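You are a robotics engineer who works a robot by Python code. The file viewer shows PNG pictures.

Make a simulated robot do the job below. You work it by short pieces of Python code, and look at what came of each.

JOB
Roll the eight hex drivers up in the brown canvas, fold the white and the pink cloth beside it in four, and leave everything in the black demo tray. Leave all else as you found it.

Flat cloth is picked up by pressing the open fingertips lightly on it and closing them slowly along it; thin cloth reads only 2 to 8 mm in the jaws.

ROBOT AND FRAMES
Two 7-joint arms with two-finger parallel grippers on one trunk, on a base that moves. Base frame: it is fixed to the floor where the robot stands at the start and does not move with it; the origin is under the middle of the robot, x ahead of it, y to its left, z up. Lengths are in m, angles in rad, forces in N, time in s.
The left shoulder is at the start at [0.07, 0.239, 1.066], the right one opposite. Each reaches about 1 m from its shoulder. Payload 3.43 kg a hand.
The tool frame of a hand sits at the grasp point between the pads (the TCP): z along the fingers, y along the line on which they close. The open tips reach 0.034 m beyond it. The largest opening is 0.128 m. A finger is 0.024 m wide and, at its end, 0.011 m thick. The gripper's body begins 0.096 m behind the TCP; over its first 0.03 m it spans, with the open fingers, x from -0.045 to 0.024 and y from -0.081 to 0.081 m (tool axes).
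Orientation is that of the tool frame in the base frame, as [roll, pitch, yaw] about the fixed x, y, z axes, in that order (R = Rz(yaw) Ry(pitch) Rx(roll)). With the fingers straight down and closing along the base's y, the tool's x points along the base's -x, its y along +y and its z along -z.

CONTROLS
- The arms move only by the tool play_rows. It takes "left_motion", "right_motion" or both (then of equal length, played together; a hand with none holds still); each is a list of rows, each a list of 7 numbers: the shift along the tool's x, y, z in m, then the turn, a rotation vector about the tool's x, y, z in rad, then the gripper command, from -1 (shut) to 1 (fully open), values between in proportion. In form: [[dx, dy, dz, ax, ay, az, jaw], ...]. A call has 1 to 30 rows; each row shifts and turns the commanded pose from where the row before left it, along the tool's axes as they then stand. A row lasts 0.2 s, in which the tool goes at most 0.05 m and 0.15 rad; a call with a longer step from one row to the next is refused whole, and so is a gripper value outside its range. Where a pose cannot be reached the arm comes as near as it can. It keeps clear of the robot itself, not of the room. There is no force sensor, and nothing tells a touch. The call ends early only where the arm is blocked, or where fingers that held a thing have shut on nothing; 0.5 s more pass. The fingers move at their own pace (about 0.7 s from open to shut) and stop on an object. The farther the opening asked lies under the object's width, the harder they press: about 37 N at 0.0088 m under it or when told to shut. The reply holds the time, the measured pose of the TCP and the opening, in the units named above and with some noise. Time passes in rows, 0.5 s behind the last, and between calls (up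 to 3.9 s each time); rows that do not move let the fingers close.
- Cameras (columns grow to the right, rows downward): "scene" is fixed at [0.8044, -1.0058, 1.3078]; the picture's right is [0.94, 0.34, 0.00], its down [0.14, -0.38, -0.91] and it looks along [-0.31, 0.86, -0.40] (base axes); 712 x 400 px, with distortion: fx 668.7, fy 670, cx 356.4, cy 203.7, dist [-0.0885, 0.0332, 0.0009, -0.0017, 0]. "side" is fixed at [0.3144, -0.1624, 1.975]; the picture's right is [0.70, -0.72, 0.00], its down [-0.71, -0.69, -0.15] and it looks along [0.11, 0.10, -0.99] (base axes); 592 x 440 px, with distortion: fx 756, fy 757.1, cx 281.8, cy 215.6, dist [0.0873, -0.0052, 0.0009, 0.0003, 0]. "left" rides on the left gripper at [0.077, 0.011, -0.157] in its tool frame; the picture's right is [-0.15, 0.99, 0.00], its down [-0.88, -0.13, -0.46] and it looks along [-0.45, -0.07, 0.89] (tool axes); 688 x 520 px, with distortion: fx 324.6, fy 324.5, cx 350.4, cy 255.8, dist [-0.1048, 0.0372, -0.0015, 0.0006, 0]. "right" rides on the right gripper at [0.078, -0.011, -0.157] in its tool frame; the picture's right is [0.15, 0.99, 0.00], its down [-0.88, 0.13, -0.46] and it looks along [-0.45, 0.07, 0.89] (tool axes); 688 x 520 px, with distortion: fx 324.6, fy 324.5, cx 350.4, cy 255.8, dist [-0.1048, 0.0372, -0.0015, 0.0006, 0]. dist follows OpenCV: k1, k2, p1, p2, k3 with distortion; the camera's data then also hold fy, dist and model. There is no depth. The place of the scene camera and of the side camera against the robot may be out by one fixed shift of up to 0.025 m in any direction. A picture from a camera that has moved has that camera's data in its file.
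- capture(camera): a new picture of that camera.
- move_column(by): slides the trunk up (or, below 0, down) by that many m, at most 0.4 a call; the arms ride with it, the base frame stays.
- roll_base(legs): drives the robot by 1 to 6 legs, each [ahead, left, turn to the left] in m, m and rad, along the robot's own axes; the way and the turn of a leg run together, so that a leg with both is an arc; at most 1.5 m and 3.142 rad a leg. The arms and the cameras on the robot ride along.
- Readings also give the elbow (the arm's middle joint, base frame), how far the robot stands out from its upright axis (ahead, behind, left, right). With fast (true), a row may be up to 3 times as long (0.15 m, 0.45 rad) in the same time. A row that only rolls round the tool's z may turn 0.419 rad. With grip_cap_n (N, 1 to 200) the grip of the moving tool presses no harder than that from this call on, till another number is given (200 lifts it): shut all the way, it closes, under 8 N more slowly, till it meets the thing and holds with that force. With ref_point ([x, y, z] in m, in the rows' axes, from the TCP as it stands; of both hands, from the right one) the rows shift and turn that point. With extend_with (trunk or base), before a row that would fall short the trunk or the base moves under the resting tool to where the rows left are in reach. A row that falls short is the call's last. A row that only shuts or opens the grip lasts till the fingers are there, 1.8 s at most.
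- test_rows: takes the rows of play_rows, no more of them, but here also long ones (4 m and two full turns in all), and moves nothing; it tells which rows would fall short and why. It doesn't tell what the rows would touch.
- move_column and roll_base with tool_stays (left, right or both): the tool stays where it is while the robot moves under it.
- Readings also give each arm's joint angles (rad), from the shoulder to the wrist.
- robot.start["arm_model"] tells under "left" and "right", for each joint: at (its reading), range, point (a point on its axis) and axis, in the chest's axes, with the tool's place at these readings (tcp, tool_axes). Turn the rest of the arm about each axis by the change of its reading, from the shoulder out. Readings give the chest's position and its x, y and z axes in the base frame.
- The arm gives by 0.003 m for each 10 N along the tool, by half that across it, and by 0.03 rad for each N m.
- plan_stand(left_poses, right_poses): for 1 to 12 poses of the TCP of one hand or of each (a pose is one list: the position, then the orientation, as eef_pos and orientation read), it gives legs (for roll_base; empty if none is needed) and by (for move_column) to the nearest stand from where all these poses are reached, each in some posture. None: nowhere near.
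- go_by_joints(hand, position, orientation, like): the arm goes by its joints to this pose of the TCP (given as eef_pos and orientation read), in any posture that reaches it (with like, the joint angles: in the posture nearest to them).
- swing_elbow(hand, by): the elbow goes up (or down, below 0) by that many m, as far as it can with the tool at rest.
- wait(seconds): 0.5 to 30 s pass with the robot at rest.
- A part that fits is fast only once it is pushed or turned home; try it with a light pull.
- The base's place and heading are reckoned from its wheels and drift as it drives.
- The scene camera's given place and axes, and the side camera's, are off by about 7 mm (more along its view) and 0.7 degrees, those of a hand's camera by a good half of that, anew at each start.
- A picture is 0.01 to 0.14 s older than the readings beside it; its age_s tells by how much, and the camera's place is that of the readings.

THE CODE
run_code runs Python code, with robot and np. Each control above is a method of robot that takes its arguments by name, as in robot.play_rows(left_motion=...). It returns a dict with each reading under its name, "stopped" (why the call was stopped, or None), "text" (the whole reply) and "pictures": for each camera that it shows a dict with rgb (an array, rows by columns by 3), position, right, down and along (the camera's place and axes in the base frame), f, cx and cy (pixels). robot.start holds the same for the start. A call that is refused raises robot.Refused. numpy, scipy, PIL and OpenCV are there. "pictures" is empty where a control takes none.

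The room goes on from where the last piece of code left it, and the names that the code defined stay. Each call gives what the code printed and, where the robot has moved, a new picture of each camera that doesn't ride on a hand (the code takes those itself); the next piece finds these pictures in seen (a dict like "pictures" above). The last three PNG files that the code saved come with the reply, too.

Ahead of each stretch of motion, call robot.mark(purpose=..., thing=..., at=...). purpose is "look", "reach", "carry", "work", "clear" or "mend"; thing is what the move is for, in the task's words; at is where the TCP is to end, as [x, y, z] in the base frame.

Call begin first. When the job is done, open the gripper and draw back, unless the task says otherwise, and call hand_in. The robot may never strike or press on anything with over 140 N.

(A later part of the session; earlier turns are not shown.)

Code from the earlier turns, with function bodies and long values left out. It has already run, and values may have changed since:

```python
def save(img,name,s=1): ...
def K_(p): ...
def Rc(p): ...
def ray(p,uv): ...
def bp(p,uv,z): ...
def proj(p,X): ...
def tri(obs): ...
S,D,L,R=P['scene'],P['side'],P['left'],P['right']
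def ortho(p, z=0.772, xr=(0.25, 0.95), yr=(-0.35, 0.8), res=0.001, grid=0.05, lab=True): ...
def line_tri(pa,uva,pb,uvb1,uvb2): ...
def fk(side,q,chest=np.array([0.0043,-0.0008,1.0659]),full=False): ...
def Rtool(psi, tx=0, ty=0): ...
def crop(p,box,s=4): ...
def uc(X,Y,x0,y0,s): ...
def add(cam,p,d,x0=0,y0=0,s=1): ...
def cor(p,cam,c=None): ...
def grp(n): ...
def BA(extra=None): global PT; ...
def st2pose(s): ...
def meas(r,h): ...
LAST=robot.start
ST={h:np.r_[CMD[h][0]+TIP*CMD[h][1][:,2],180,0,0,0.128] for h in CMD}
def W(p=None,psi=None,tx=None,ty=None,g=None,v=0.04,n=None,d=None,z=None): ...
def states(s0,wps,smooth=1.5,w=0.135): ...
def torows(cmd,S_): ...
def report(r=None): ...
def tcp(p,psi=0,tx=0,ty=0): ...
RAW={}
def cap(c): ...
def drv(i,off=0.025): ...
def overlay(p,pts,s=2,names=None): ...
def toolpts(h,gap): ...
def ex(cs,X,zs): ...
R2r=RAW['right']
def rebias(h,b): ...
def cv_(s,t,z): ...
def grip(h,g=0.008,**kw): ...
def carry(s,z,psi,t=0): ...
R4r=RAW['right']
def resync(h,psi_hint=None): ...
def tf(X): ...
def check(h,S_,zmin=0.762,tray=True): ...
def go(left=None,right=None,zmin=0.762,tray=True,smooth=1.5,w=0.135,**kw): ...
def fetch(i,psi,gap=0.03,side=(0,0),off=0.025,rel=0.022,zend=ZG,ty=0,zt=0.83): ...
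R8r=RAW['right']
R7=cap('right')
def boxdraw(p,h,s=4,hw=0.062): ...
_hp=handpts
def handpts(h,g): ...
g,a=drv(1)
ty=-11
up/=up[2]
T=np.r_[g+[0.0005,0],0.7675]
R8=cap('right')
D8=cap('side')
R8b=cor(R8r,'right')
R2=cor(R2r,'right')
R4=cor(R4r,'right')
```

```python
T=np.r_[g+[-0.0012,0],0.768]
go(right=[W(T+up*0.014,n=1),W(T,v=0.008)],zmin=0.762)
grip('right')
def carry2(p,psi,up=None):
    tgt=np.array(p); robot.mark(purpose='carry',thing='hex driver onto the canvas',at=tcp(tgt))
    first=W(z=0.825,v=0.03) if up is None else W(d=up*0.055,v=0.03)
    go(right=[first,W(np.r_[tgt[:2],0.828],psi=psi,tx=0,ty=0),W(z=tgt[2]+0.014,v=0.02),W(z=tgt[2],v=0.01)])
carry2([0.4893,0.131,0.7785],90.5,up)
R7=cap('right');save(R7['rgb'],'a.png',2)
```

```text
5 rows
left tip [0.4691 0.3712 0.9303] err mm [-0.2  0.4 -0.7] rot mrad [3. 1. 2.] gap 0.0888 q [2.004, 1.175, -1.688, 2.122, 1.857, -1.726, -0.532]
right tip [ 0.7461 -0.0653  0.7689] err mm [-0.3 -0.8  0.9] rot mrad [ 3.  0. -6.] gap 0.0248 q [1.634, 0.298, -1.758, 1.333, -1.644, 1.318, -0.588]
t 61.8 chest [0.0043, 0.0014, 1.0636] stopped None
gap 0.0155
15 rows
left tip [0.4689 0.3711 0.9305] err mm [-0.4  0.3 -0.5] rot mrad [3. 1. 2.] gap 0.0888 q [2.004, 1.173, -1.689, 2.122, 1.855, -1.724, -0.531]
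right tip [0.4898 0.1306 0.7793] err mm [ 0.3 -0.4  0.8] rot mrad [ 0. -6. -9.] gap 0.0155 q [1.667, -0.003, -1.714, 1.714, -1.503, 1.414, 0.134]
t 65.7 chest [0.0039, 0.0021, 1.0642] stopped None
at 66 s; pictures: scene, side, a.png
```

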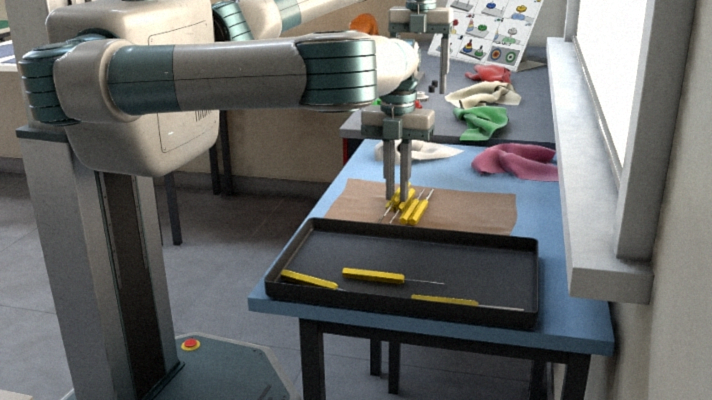

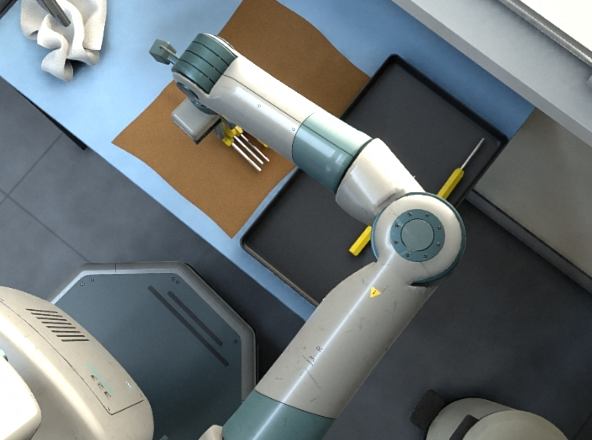

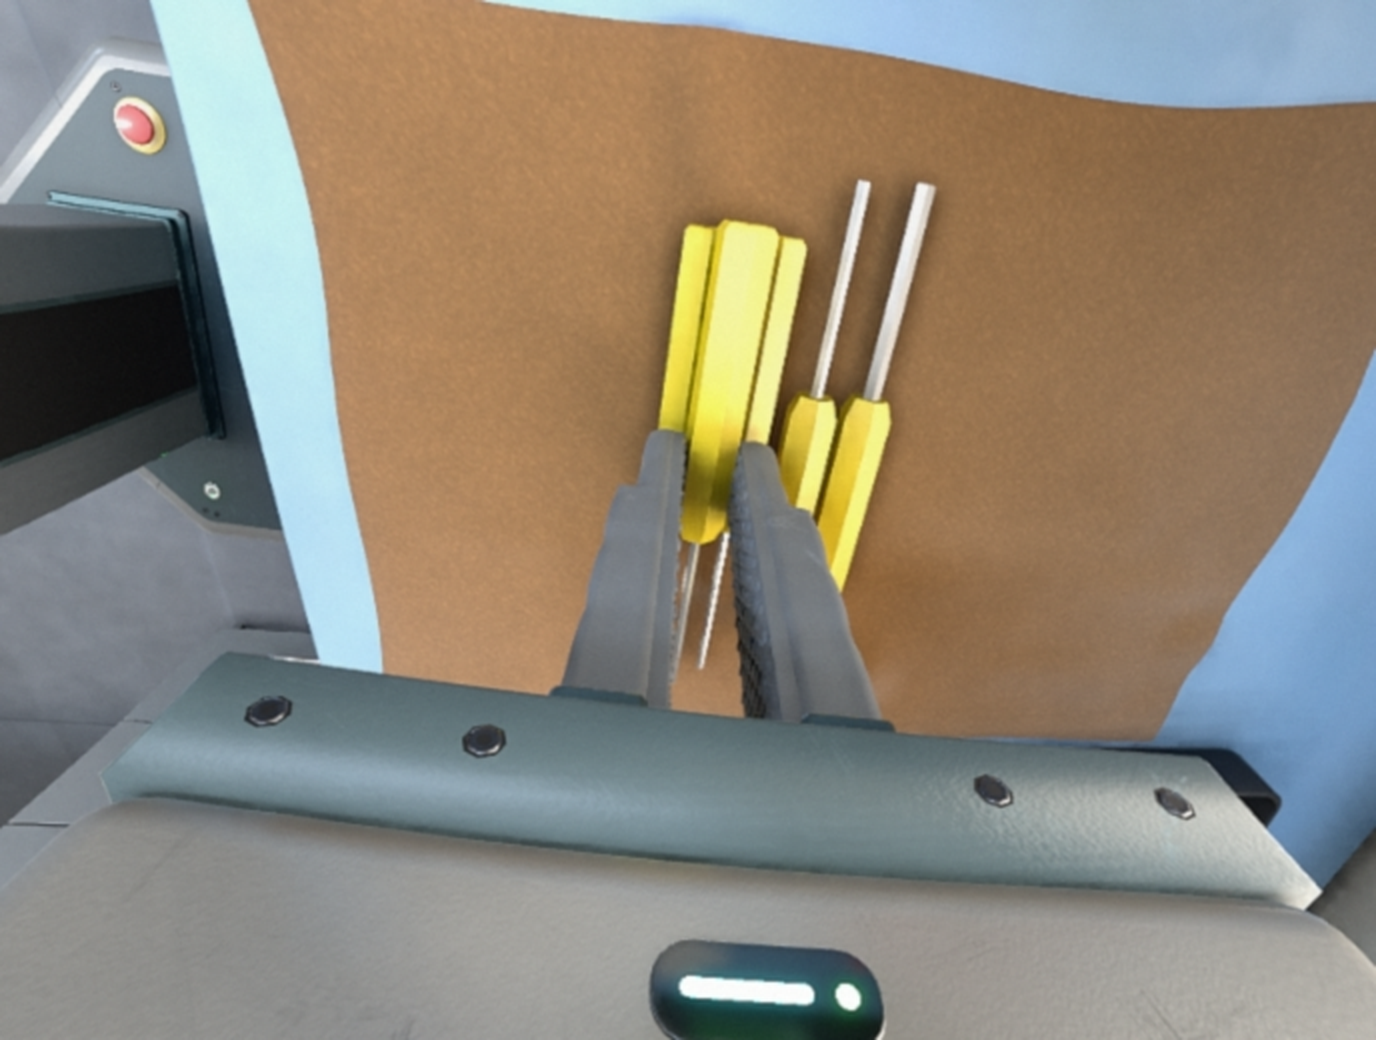

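```python
ZG=0.7662
g,a=drv(8);print(g,a)
fetch(8,a,gap=0.032)
R8=cap('right');R9r=RAW['right'];save(overlay(R8,{k:PT[k] for k in('n8','t8','n6','t6','n7','t7')}),'a.png')
D8=cap('side');save(ortho(D8,z=0.772,xr=(0.33,0.65),yr=(-0.03,0.29),res=0.0004,grid=0.02),'b.png')
```

```text
[ 0.4681 -0.2025] -8.880882720872304
20 rows
left tip [0.4691 0.3708 0.9305] err mm [-0.2  0.  -0.5] rot mrad [3. 1. 2.] gap 0.0888 q [2.002, 1.175, -1.689, 2.121, 1.855, -1.724, -0.534]
right tip [ 0.4669 -0.2027  0.7653] err mm [-1.3 -0.4 -0.2] rot mrad [ 6. -4. -4.] gap 0.0307 q [1.749, 0.803, -1.881, 2.258, -1.599, 1.344, 1.599]
t 71.5 chest [0.0037, 0.0006, 1.064] stopped None
at 72 s; pictures: scene, side, a.png, b.png
```

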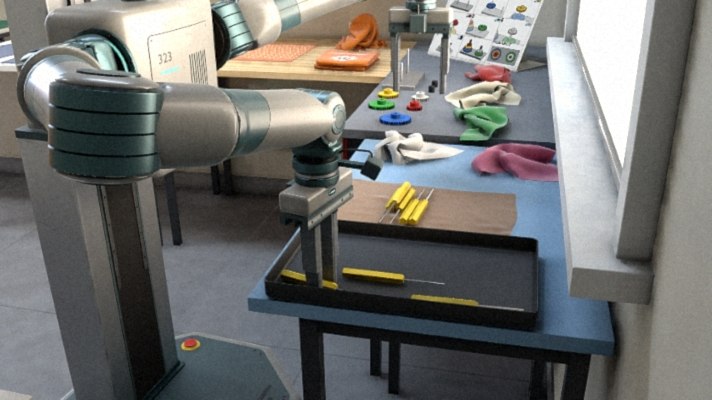

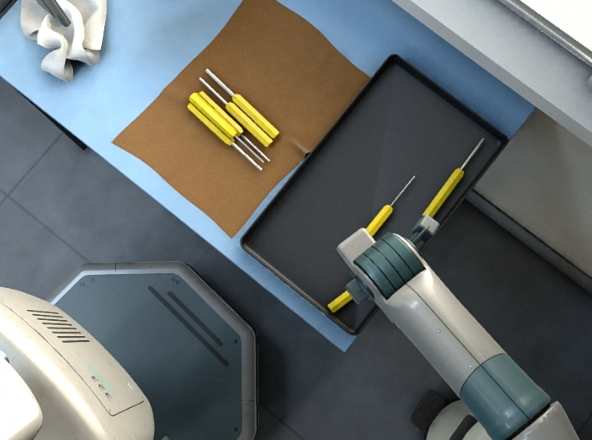

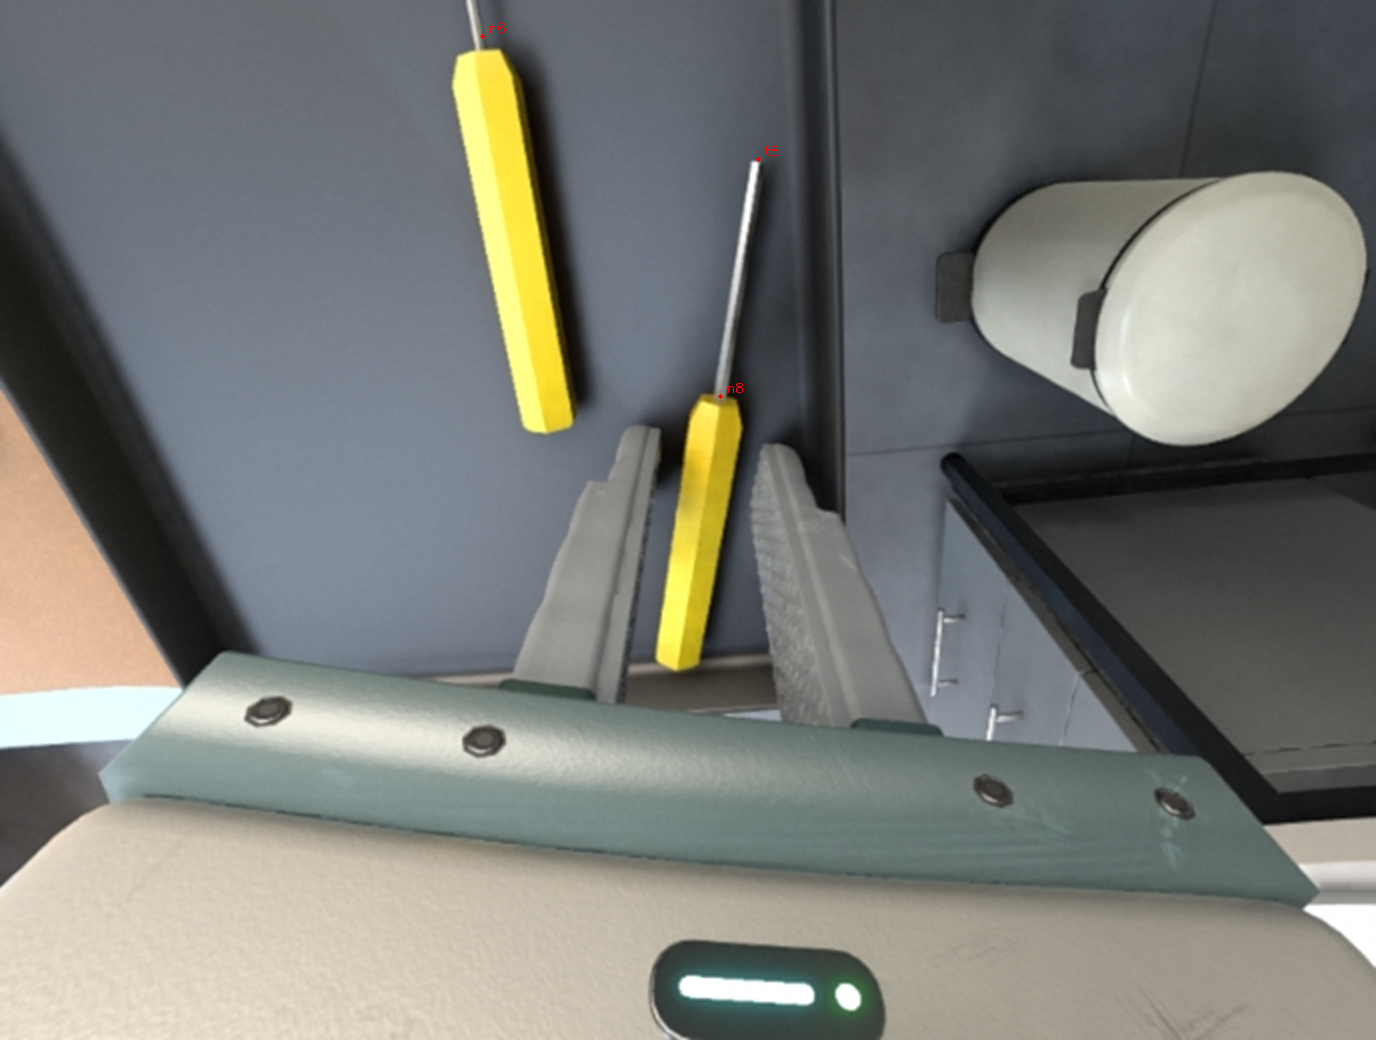

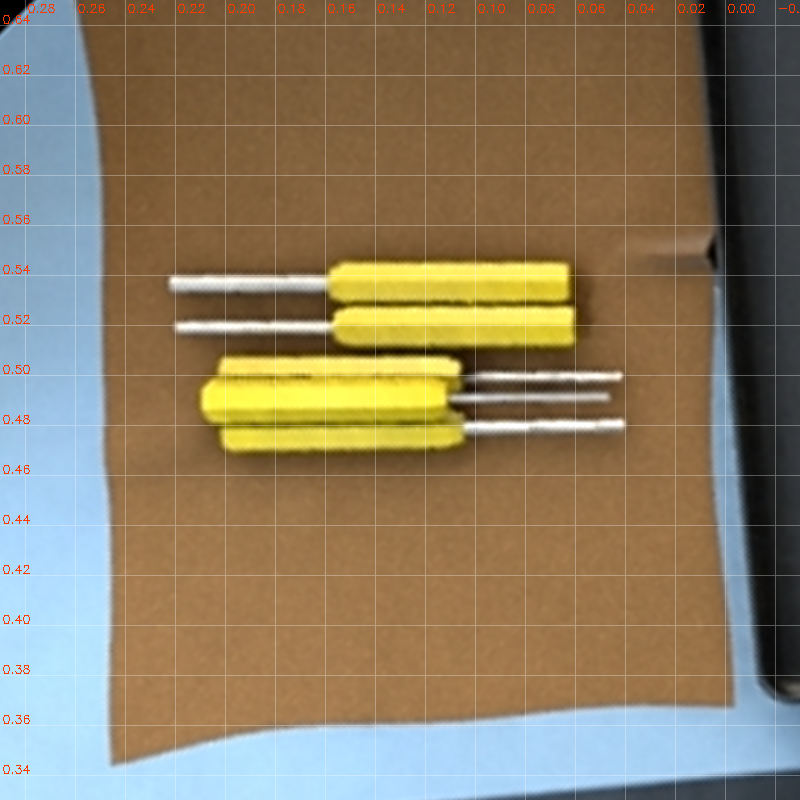

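```python
add('right',R9r,dict(n8=(719,397),t8=(755,161)),0,0,2)
keep={k:PT[k].copy() for k in('n6','t6')}
BA(ex)
R9=cor(R9r,'right');R6=cor(RAW['right'],'right')
n6=bp(R9,uc(478,49,0,0,2),0.7709); b6=bp(R9,uc(548,427,0,0,2),0.7709); print(n6,b6,keep)
PT['n6']=n6;PT['t6']=n6+(n6-b6)/np.linalg.norm(n6-b6)*0.063
grip('right')
carry2([0.528,0.132,0.7778],90.3)
R7=cap('right');save(R7['rgb'],'a.png',1.5)
g,a=drv(6);print(g,a)
```

```text
cost 54.227078239825424 z [0.771  0.7605] sd [0.0013 0.0015] shift [ 0.0041 -0.0049 -0.0154]
{'scene': array([ 0.0015,  0.0192, -0.0041, -0.0013, -0.0039, -0.0143]), 'side': array([ 0.0057,  0.0012,  0.0137, -0.004 ,  0.0022, -0.0024]), 'left': array([ 0.0027, -0.0034,  0.002 , -0.0025,  0.0031,  0.0046]), 'right': array([-0.0015, -0.0041,  0.0012, -0.0055,  0.0009, -0.0008])}
res right n2 [-1.2781 -0.0055]
res right cFL [-2.1373  0.929 ]
res left n2 [1.2283 0.3627]
res scene cFL [-1.4785 -0.1565]
[ 0.581  -0.1479  0.7709] [ 0.4839 -0.1552  0.7709] {'n6': array([ 0.5841, -0.1481,  0.7678]), 't6': array([ 0.6463, -0.143 ,  0.7678])}
gap 0.0158
20 rows
left tip [0.4691 0.3712 0.9303] err mm [-0.2  0.4 -0.7] rot mrad [3. 1. 2.] gap 0.0888 q [2.005, 1.173, -1.688, 2.122, 1.857, -1.726, -0.531]
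right tip [0.5286 0.1324 0.7775] err mm [ 0.5  0.3 -0.3] rot mrad [ 2. -2. -2.] gap 0.0158 q [1.66, -0.007, -1.717, 1.592, -1.489, 1.419, 0.012]
t 76.7 chest [0.0041, 0.0022, 1.0634] stopped None
[ 0.5561 -0.1498] 4.304759886717123
at 77 s; pictures: scene, side, a.png
```

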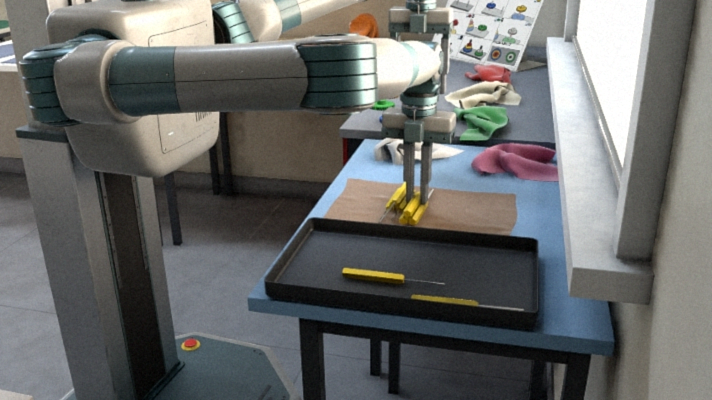

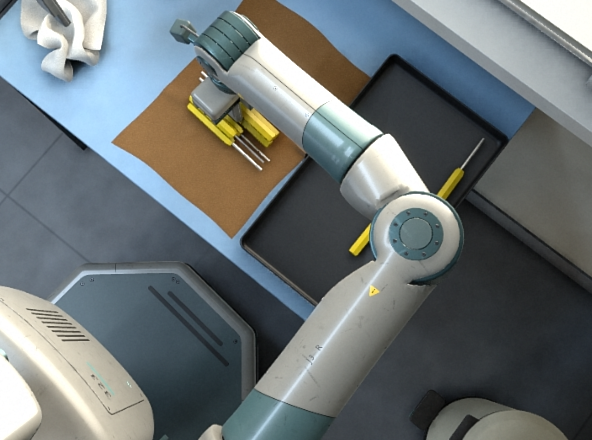

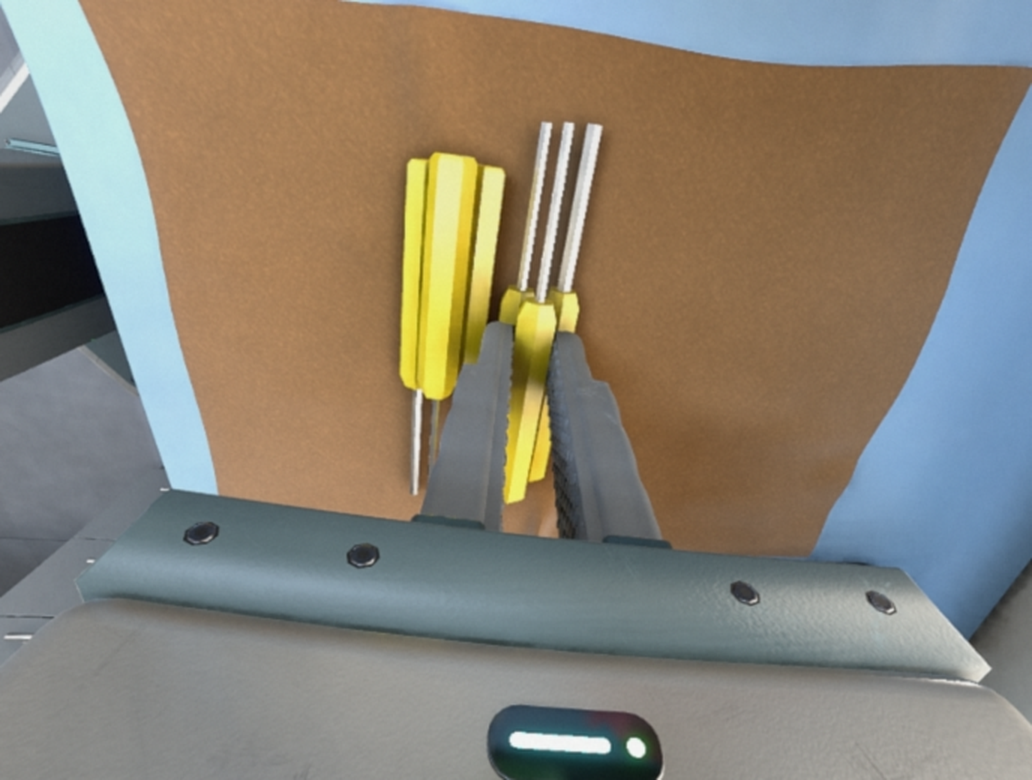

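```python
fetch(6,a,gap=0.032,off=0.033,rel=0.021)
D8=cap('side');save(ortho(D8,z=0.775,xr=(0.33,0.65),yr=(-0.03,0.29),res=0.0004,grid=0.02),'b.png')
R8=cap('right');save(overlay(R8,{k:PT[k] for k in('n6','t6','n7','t7')},1.5),'a.png')
```

```text
19 rows
left tip [0.4691 0.371  0.9304] err mm [-0.2  0.2 -0.6] rot mrad [3. 1. 2.] gap 0.0888 q [2.004, 1.175, -1.689, 2.121, 1.855, -1.724, -0.534]
right tip [ 0.5478 -0.1503  0.7646] err mm [-0.4  0.2 -0.9] rot mrad [-3. -3. -5.] gap 0.0304 q [1.716, 0.62, -1.843, 1.974, -1.543, 1.353, 1.267]
t 81.6 chest [0.004, 0.0009, 1.0639] stopped None
at 82 s; pictures: scene, side, b.png, a.png
```

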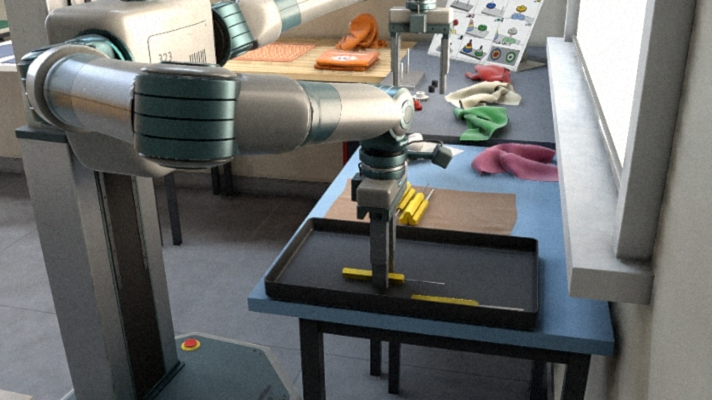

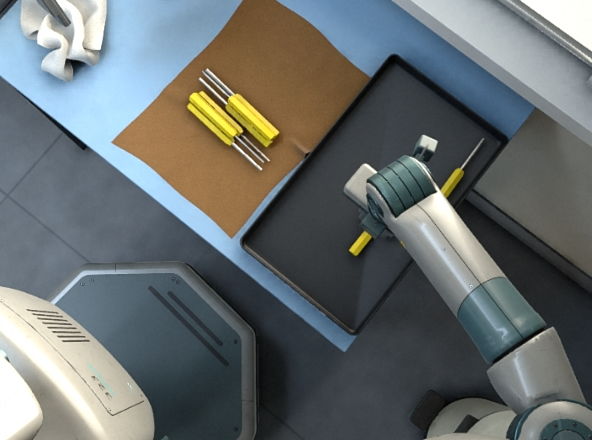

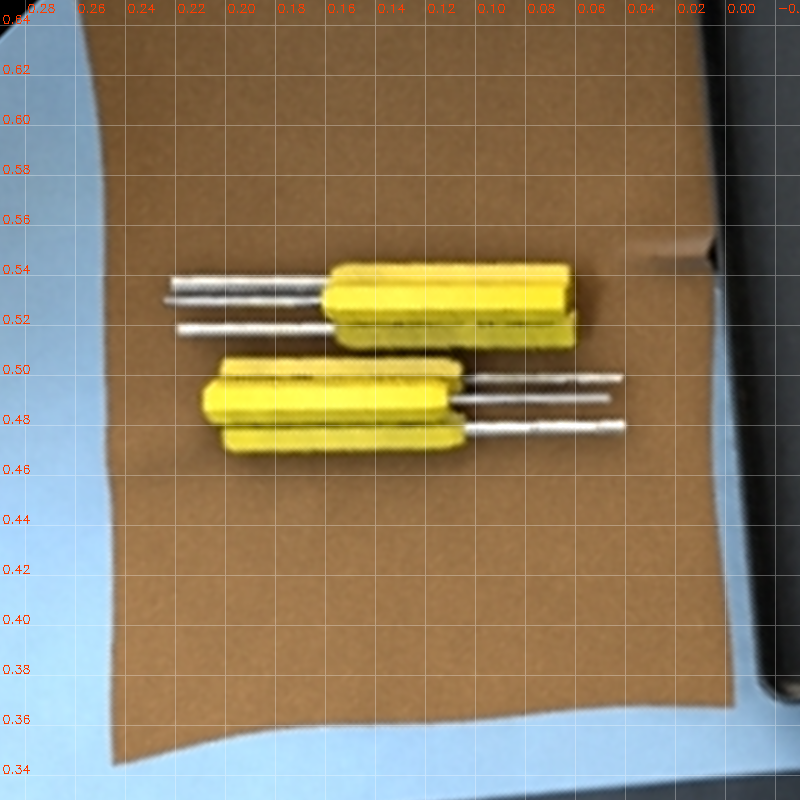

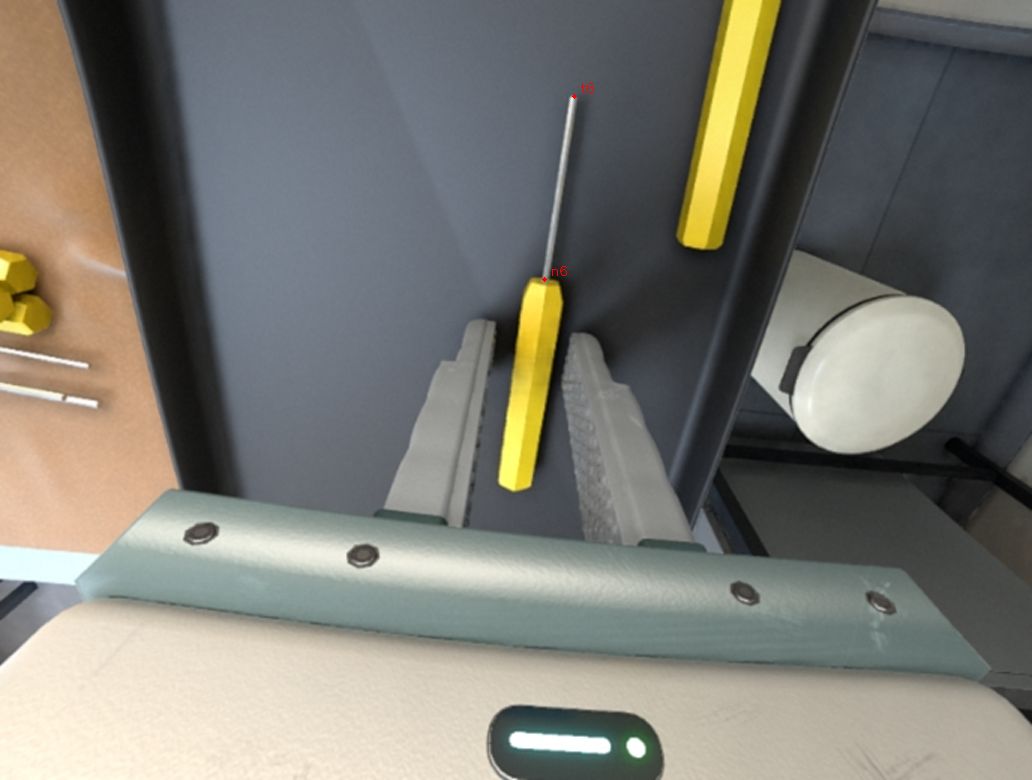

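```python
go(right=[W(z=0.7682,g=0.02,n=1),W(g=0.008,n=1)],smooth=0,quiet=True);print(LAST['right_finger_gap'])
carry2([0.5088,0.1315,0.7905],90.3)
R7=cap('right');save(R7['rgb'],'a.png',1.5)
g,a=drv(7,0.03);print(g,a,tf(np.r_[g,0.77]))
```

```text
0.0158
18 rows
left tip [0.4691 0.3712 0.9303] err mm [-0.2  0.4 -0.7] rot mrad [3. 1. 2.] gap 0.0888 q [2.002, 1.173, -1.689, 2.122, 1.855, -1.724, -0.531]
right tip [0.5094 0.1324 0.7902] err mm [ 0.4  0.8 -0.3] rot mrad [ 3. -6. -7.] gap 0.0158 q [1.676, -0.002, -1.7, 1.656, -1.487, 1.428, 0.077]
t 86.5 chest [0.0041, 0.0022, 1.0648] stopped None
[ 0.6727 -0.1914] 6.876164856888817 [0.3105 0.0334 0.77  ]
at 86 s; pictures: scene, side, a.png
```

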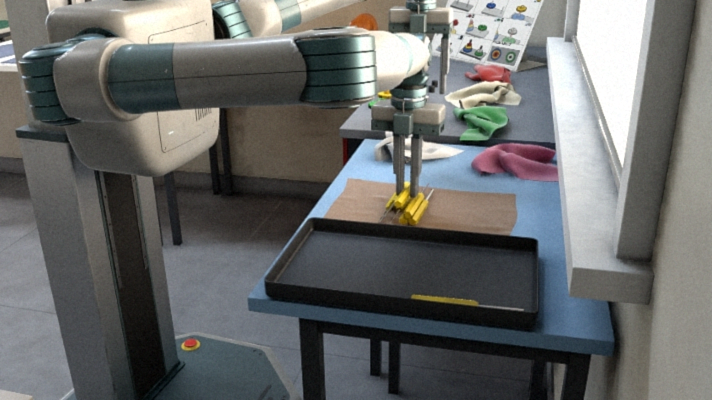

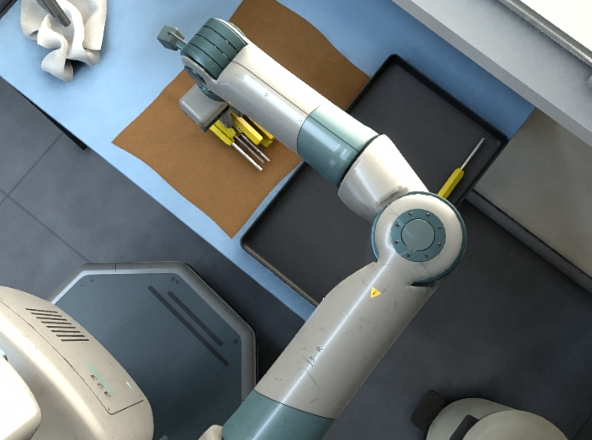

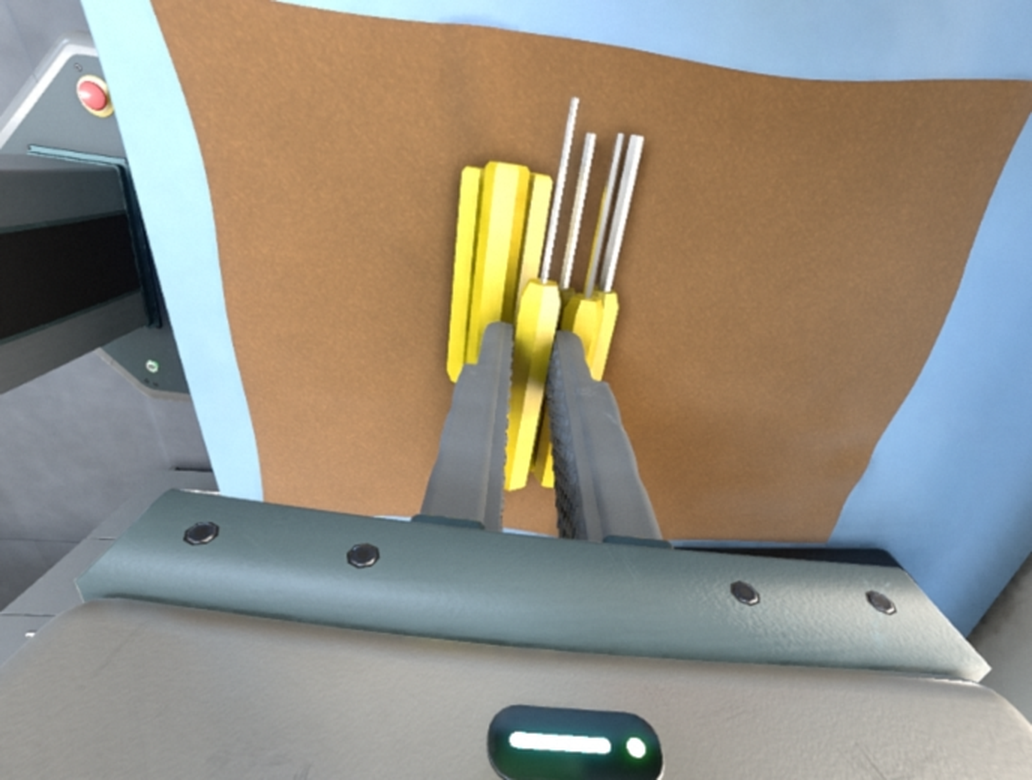

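```python
fetch(7,a+180,gap=0.024,off=0.03,rel=0.021,side=(0,0.0022),zend=0.7672)
D8=cap('side');save(ortho(D8,z=0.778,xr=(0.33,0.65),yr=(-0.03,0.29),res=0.0004,grid=0.02),'b.png')
R8=cap('right');save(overlay(R8,{k:PT[k] for k in('n7','t7')},1.5),'a.png');save(crop(cap('scene'),(350,160,470,240),8),'c.png')
```

```text
20 rows
left tip [0.4691 0.371  0.9304] err mm [-0.2  0.2 -0.6] rot mrad [3. 1. 2.] gap 0.0888 q [2.002, 1.176, -1.689, 2.122, 1.854, -1.723, -0.532]
right tip [ 0.6717 -0.1888  0.7673] err mm [-1.1  0.3  0.1] rot mrad [ 2. -3. -4.] gap 0.0244 q [1.585, 0.576, -1.663, 1.534, -1.559, 1.48, -2.3]
t 91.7 chest [0.0043, 0.0008, 1.0651] stopped None
at 92 s; pictures: scene, side, b.png, a.png, c.png
```

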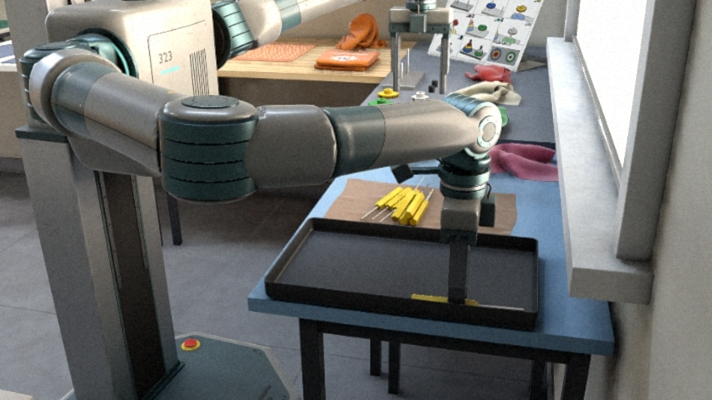

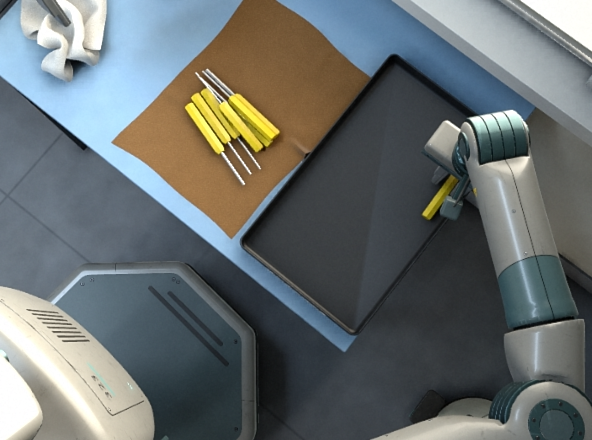

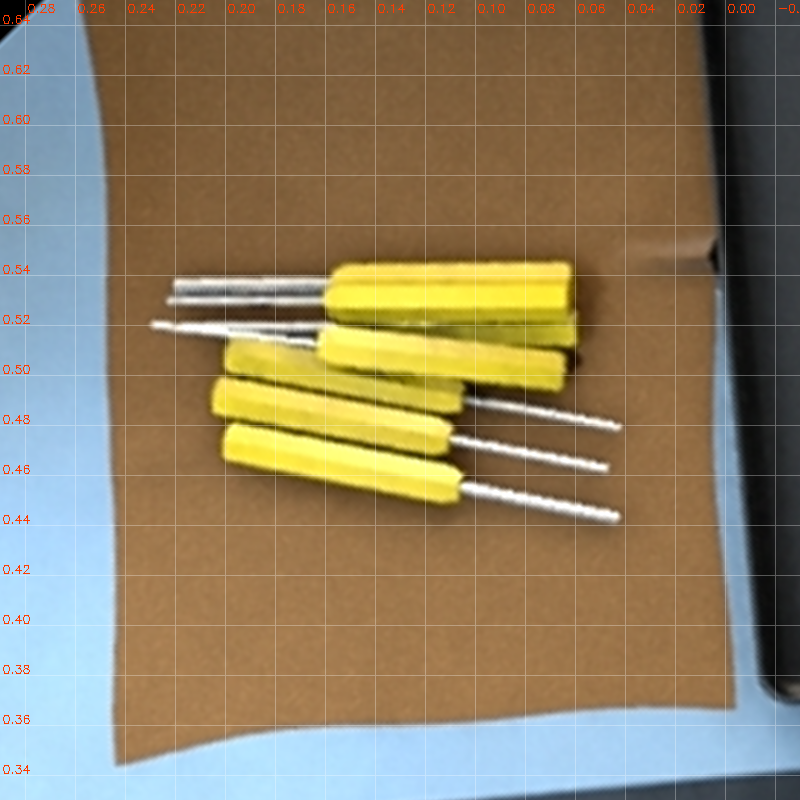

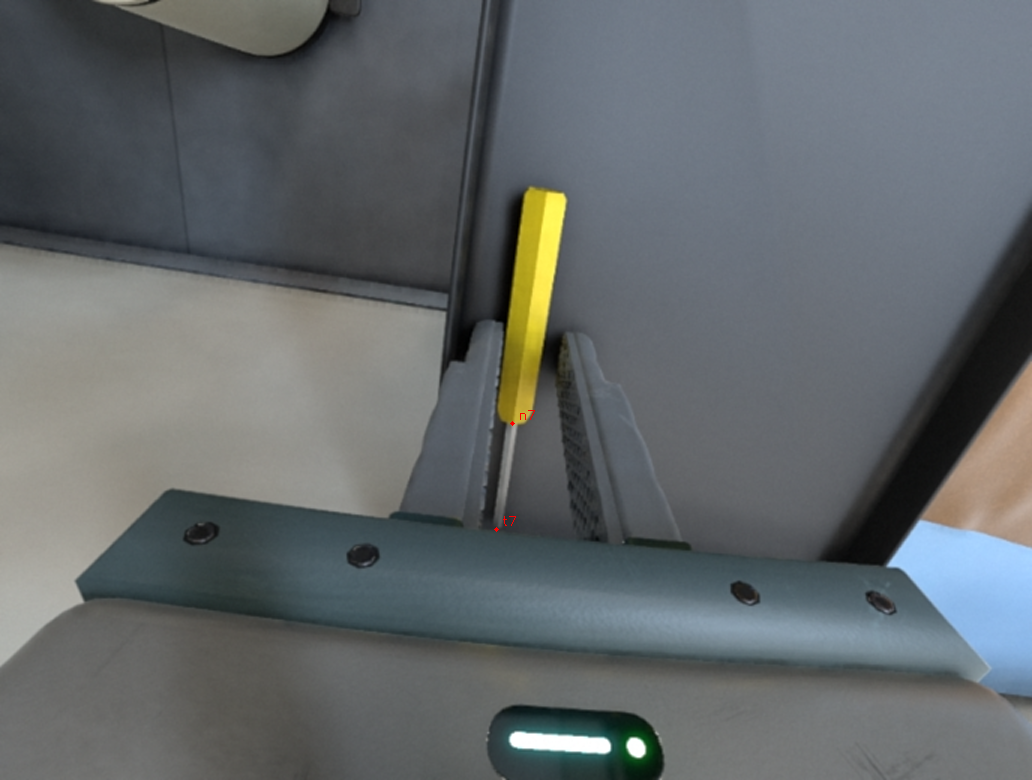

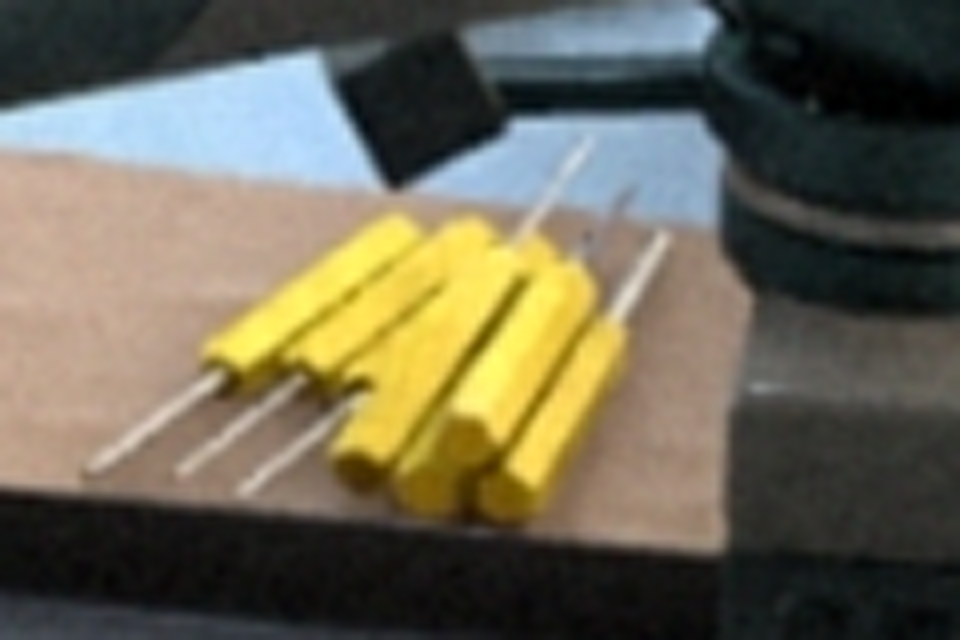

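```python
grip('right')
carry2([0.4855,0.135,0.7800],81)
R7=cap('right');save(R7['rgb'],'a.png',1.5)
```

```text
gap 0.0158
21 rows
left tip [0.4691 0.3712 0.9303] err mm [-0.2  0.4 -0.7] rot mrad [3. 1. 2.] gap 0.0888 q [2.004, 1.173, -1.689, 2.122, 1.855, -1.724, -0.531]
right tip [0.4858 0.1361 0.78  ] err mm [ 0.2  1.  -0. ] rot mrad [ 2. -4.  1.] gap 0.0158 q [1.677, -0.016, -1.723, 1.712, -1.494, 1.401, 0.3]
t 96.8 chest [0.0041, 0.0022, 1.0643] stopped None
at 97 s; pictures: scene, side, a.png
```

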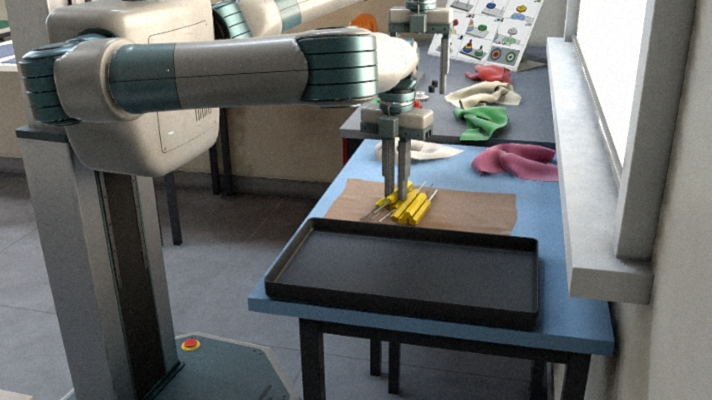

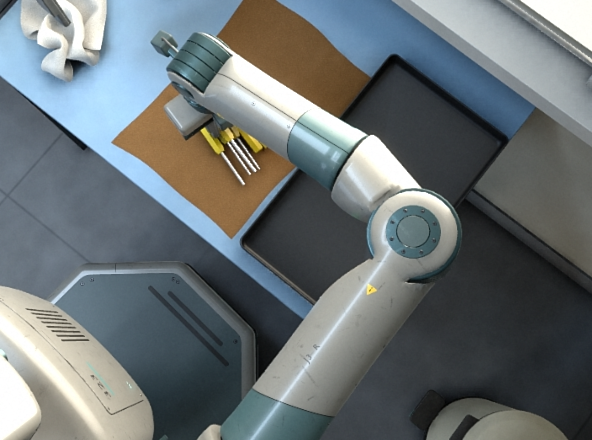

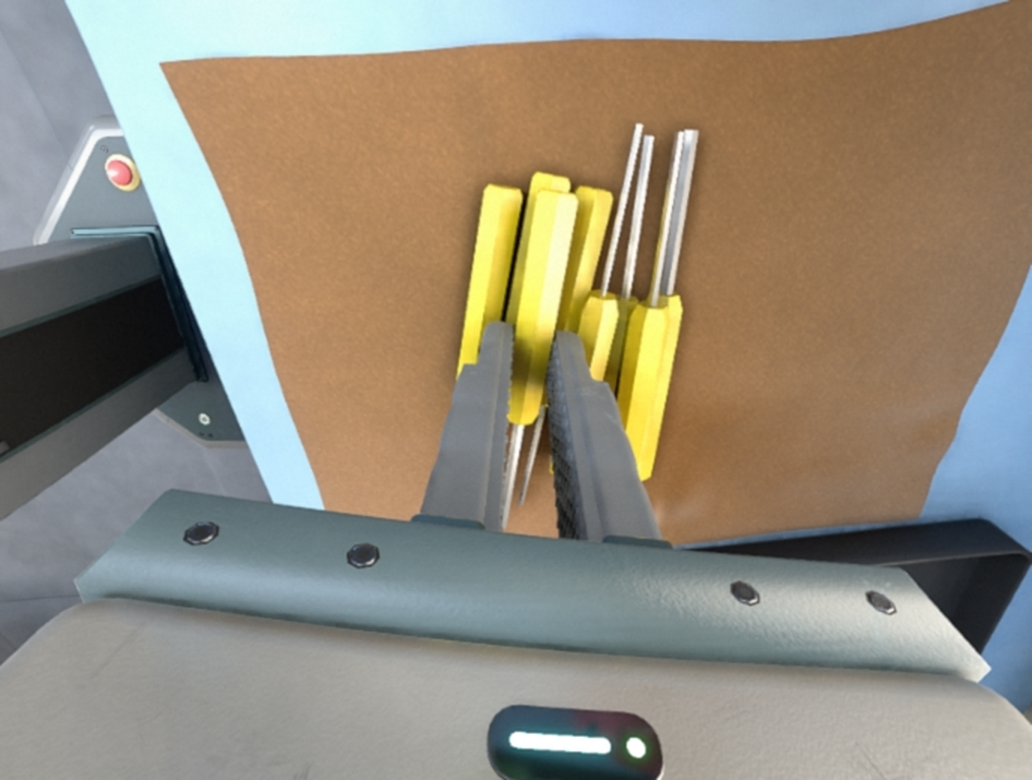

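```python
robot.mark(purpose='clear',thing='hex driver on the canvas',at=tcp([0.4855,0.135,0.80]))
go(right=[W(g=0.021,n=2)],smooth=0,quiet=True)
robot.mark(purpose='reach',thing='stack of hex drivers',at=tcp([0.499,0.132,0.7645]))
go(right=[W(z=0.802,v=0.02),W([0.499,0.132,0.802],psi=92.5,g=0.118,n=3.5),W(z=0.785,v=0.015)])
R7=cap('right');save(R7['rgb'],'a.png',1.5)
save(ortho(R7,z=0.772,xr=(0.40,0.60),yr=(0.02,0.27),res=0.0003,grid=0.02),'b.png')
```

```text
8 rows
left tip [0.4691 0.3712 0.9303] err mm [-0.2  0.4 -0.7] rot mrad [3. 1. 2.] gap 0.0888 q [2.004, 1.173, -1.689, 2.122, 1.855, -1.724, -0.531]
right tip [0.4989 0.1333 0.7849] err mm [-0.4  1.3 -0.1] rot mrad [ 0. -9. -3.] gap 0.1185 q [1.676, -0.007, -1.709, 1.686, -1.494, 1.419, 0.07]
t 99.6 chest [0.0041, 0.0022, 1.0643] stopped None
at 100 s; pictures: scene, side, a.png, b.png
```

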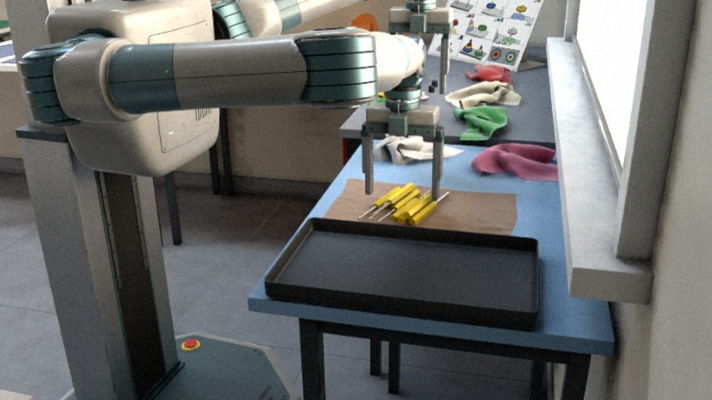

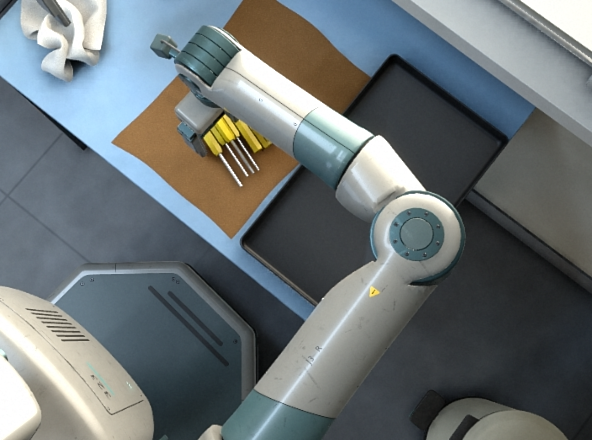

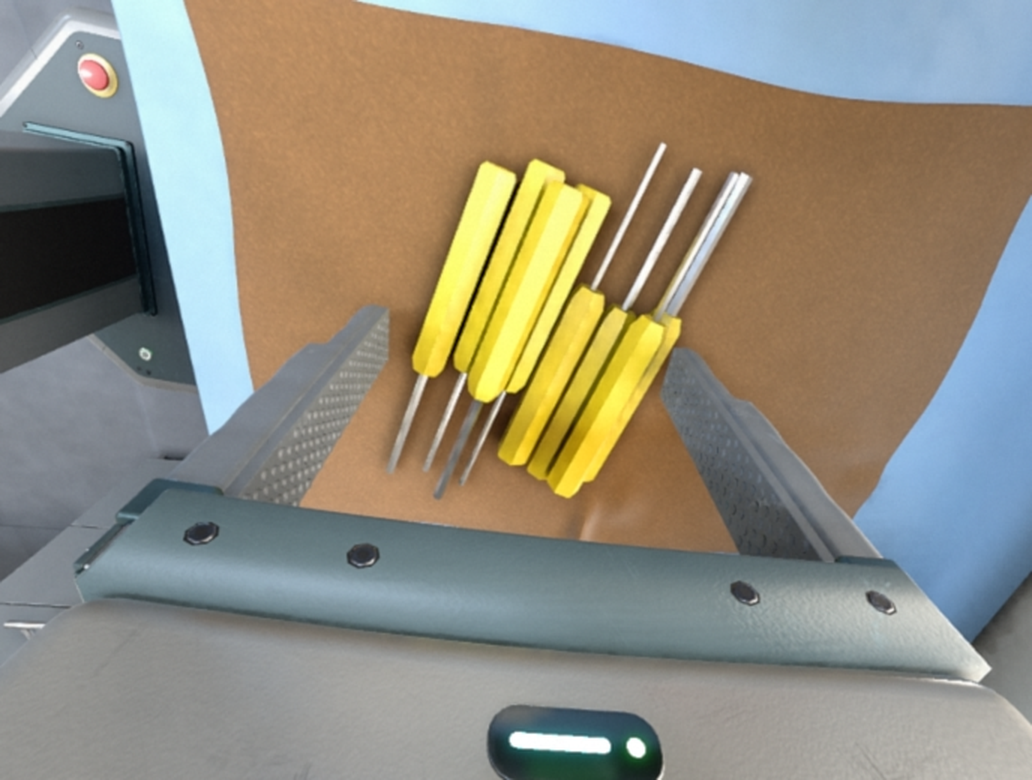

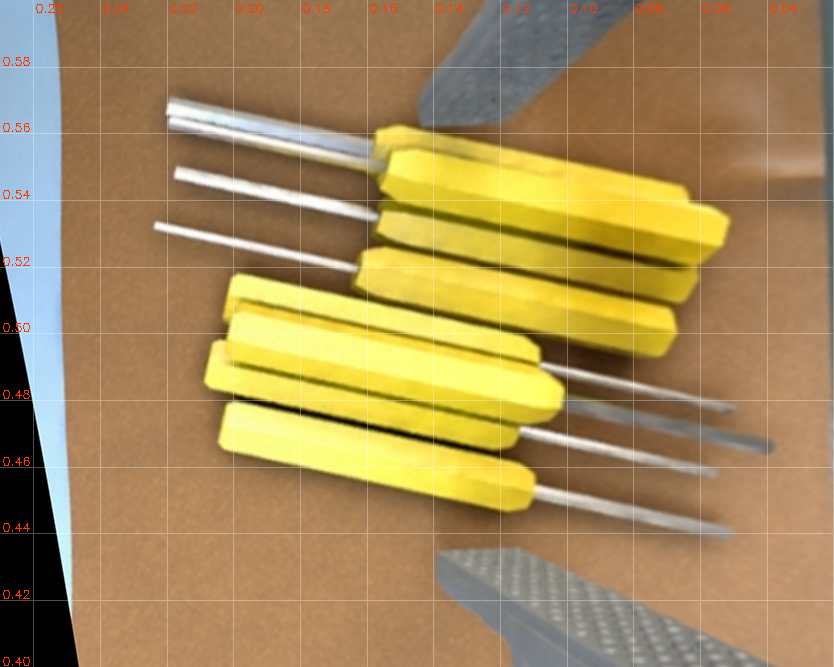

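```python
go(right=[W([0.5035,0.132,0.783],psi=84,g=0.128,n=1.5),W(z=0.7645,v=0.01)])
robot.mark(purpose='work',thing='stack of hex drivers',at=tcp([0.513,0.133,0.7645]))
go(right=[W([0.5085,0.133,0.7645],psi=88,g=0.10,n=2),W([0.514,0.133,0.7645],psi=93,g=0.068,n=5)],grip_cap_n=12)
R7=cap('right');save(R7['rgb'],'a.png',1.5);save(crop(cap('scene'),(350,160,470,240),8),'c.png')
```

```text
5 rows
left tip [0.4691 0.3712 0.9303] err mm [-0.2  0.4 -0.7] rot mrad [3. 1. 2.] gap 0.0888 q [2.004, 1.173, -1.689, 2.122, 1.855, -1.724, -0.531]
right tip [0.5041 0.133  0.7648] err mm [0.4 1.1 0.3] rot mrad [-4. -5. -0.] gap 0.128 q [1.648, -0.012, -1.735, 1.663, -1.517, 1.401, 0.199]
t 100.9 chest [0.0041, 0.0022, 1.0643] stopped None
9 rows
left tip [0.4691 0.3712 0.9303] err mm [-0.2  0.4 -0.7] rot mrad [3. 1. 2.] gap 0.0888 q [2.004, 1.173, -1.689, 2.122, 1.855, -1.724, -0.531]
right tip [0.5144 0.1342 0.7643] err mm [ 0.2  1.2 -0.2] rot mrad [ 0. -6. -2.] gap 0.0957 q [1.642, -0.012, -1.73, 1.632, -1.518, 1.405, 0.014]
t 103.2 chest [0.0041, 0.0022, 1.0643] stopped None
at 105 s; pictures: scene, side, a.png, c.png
```

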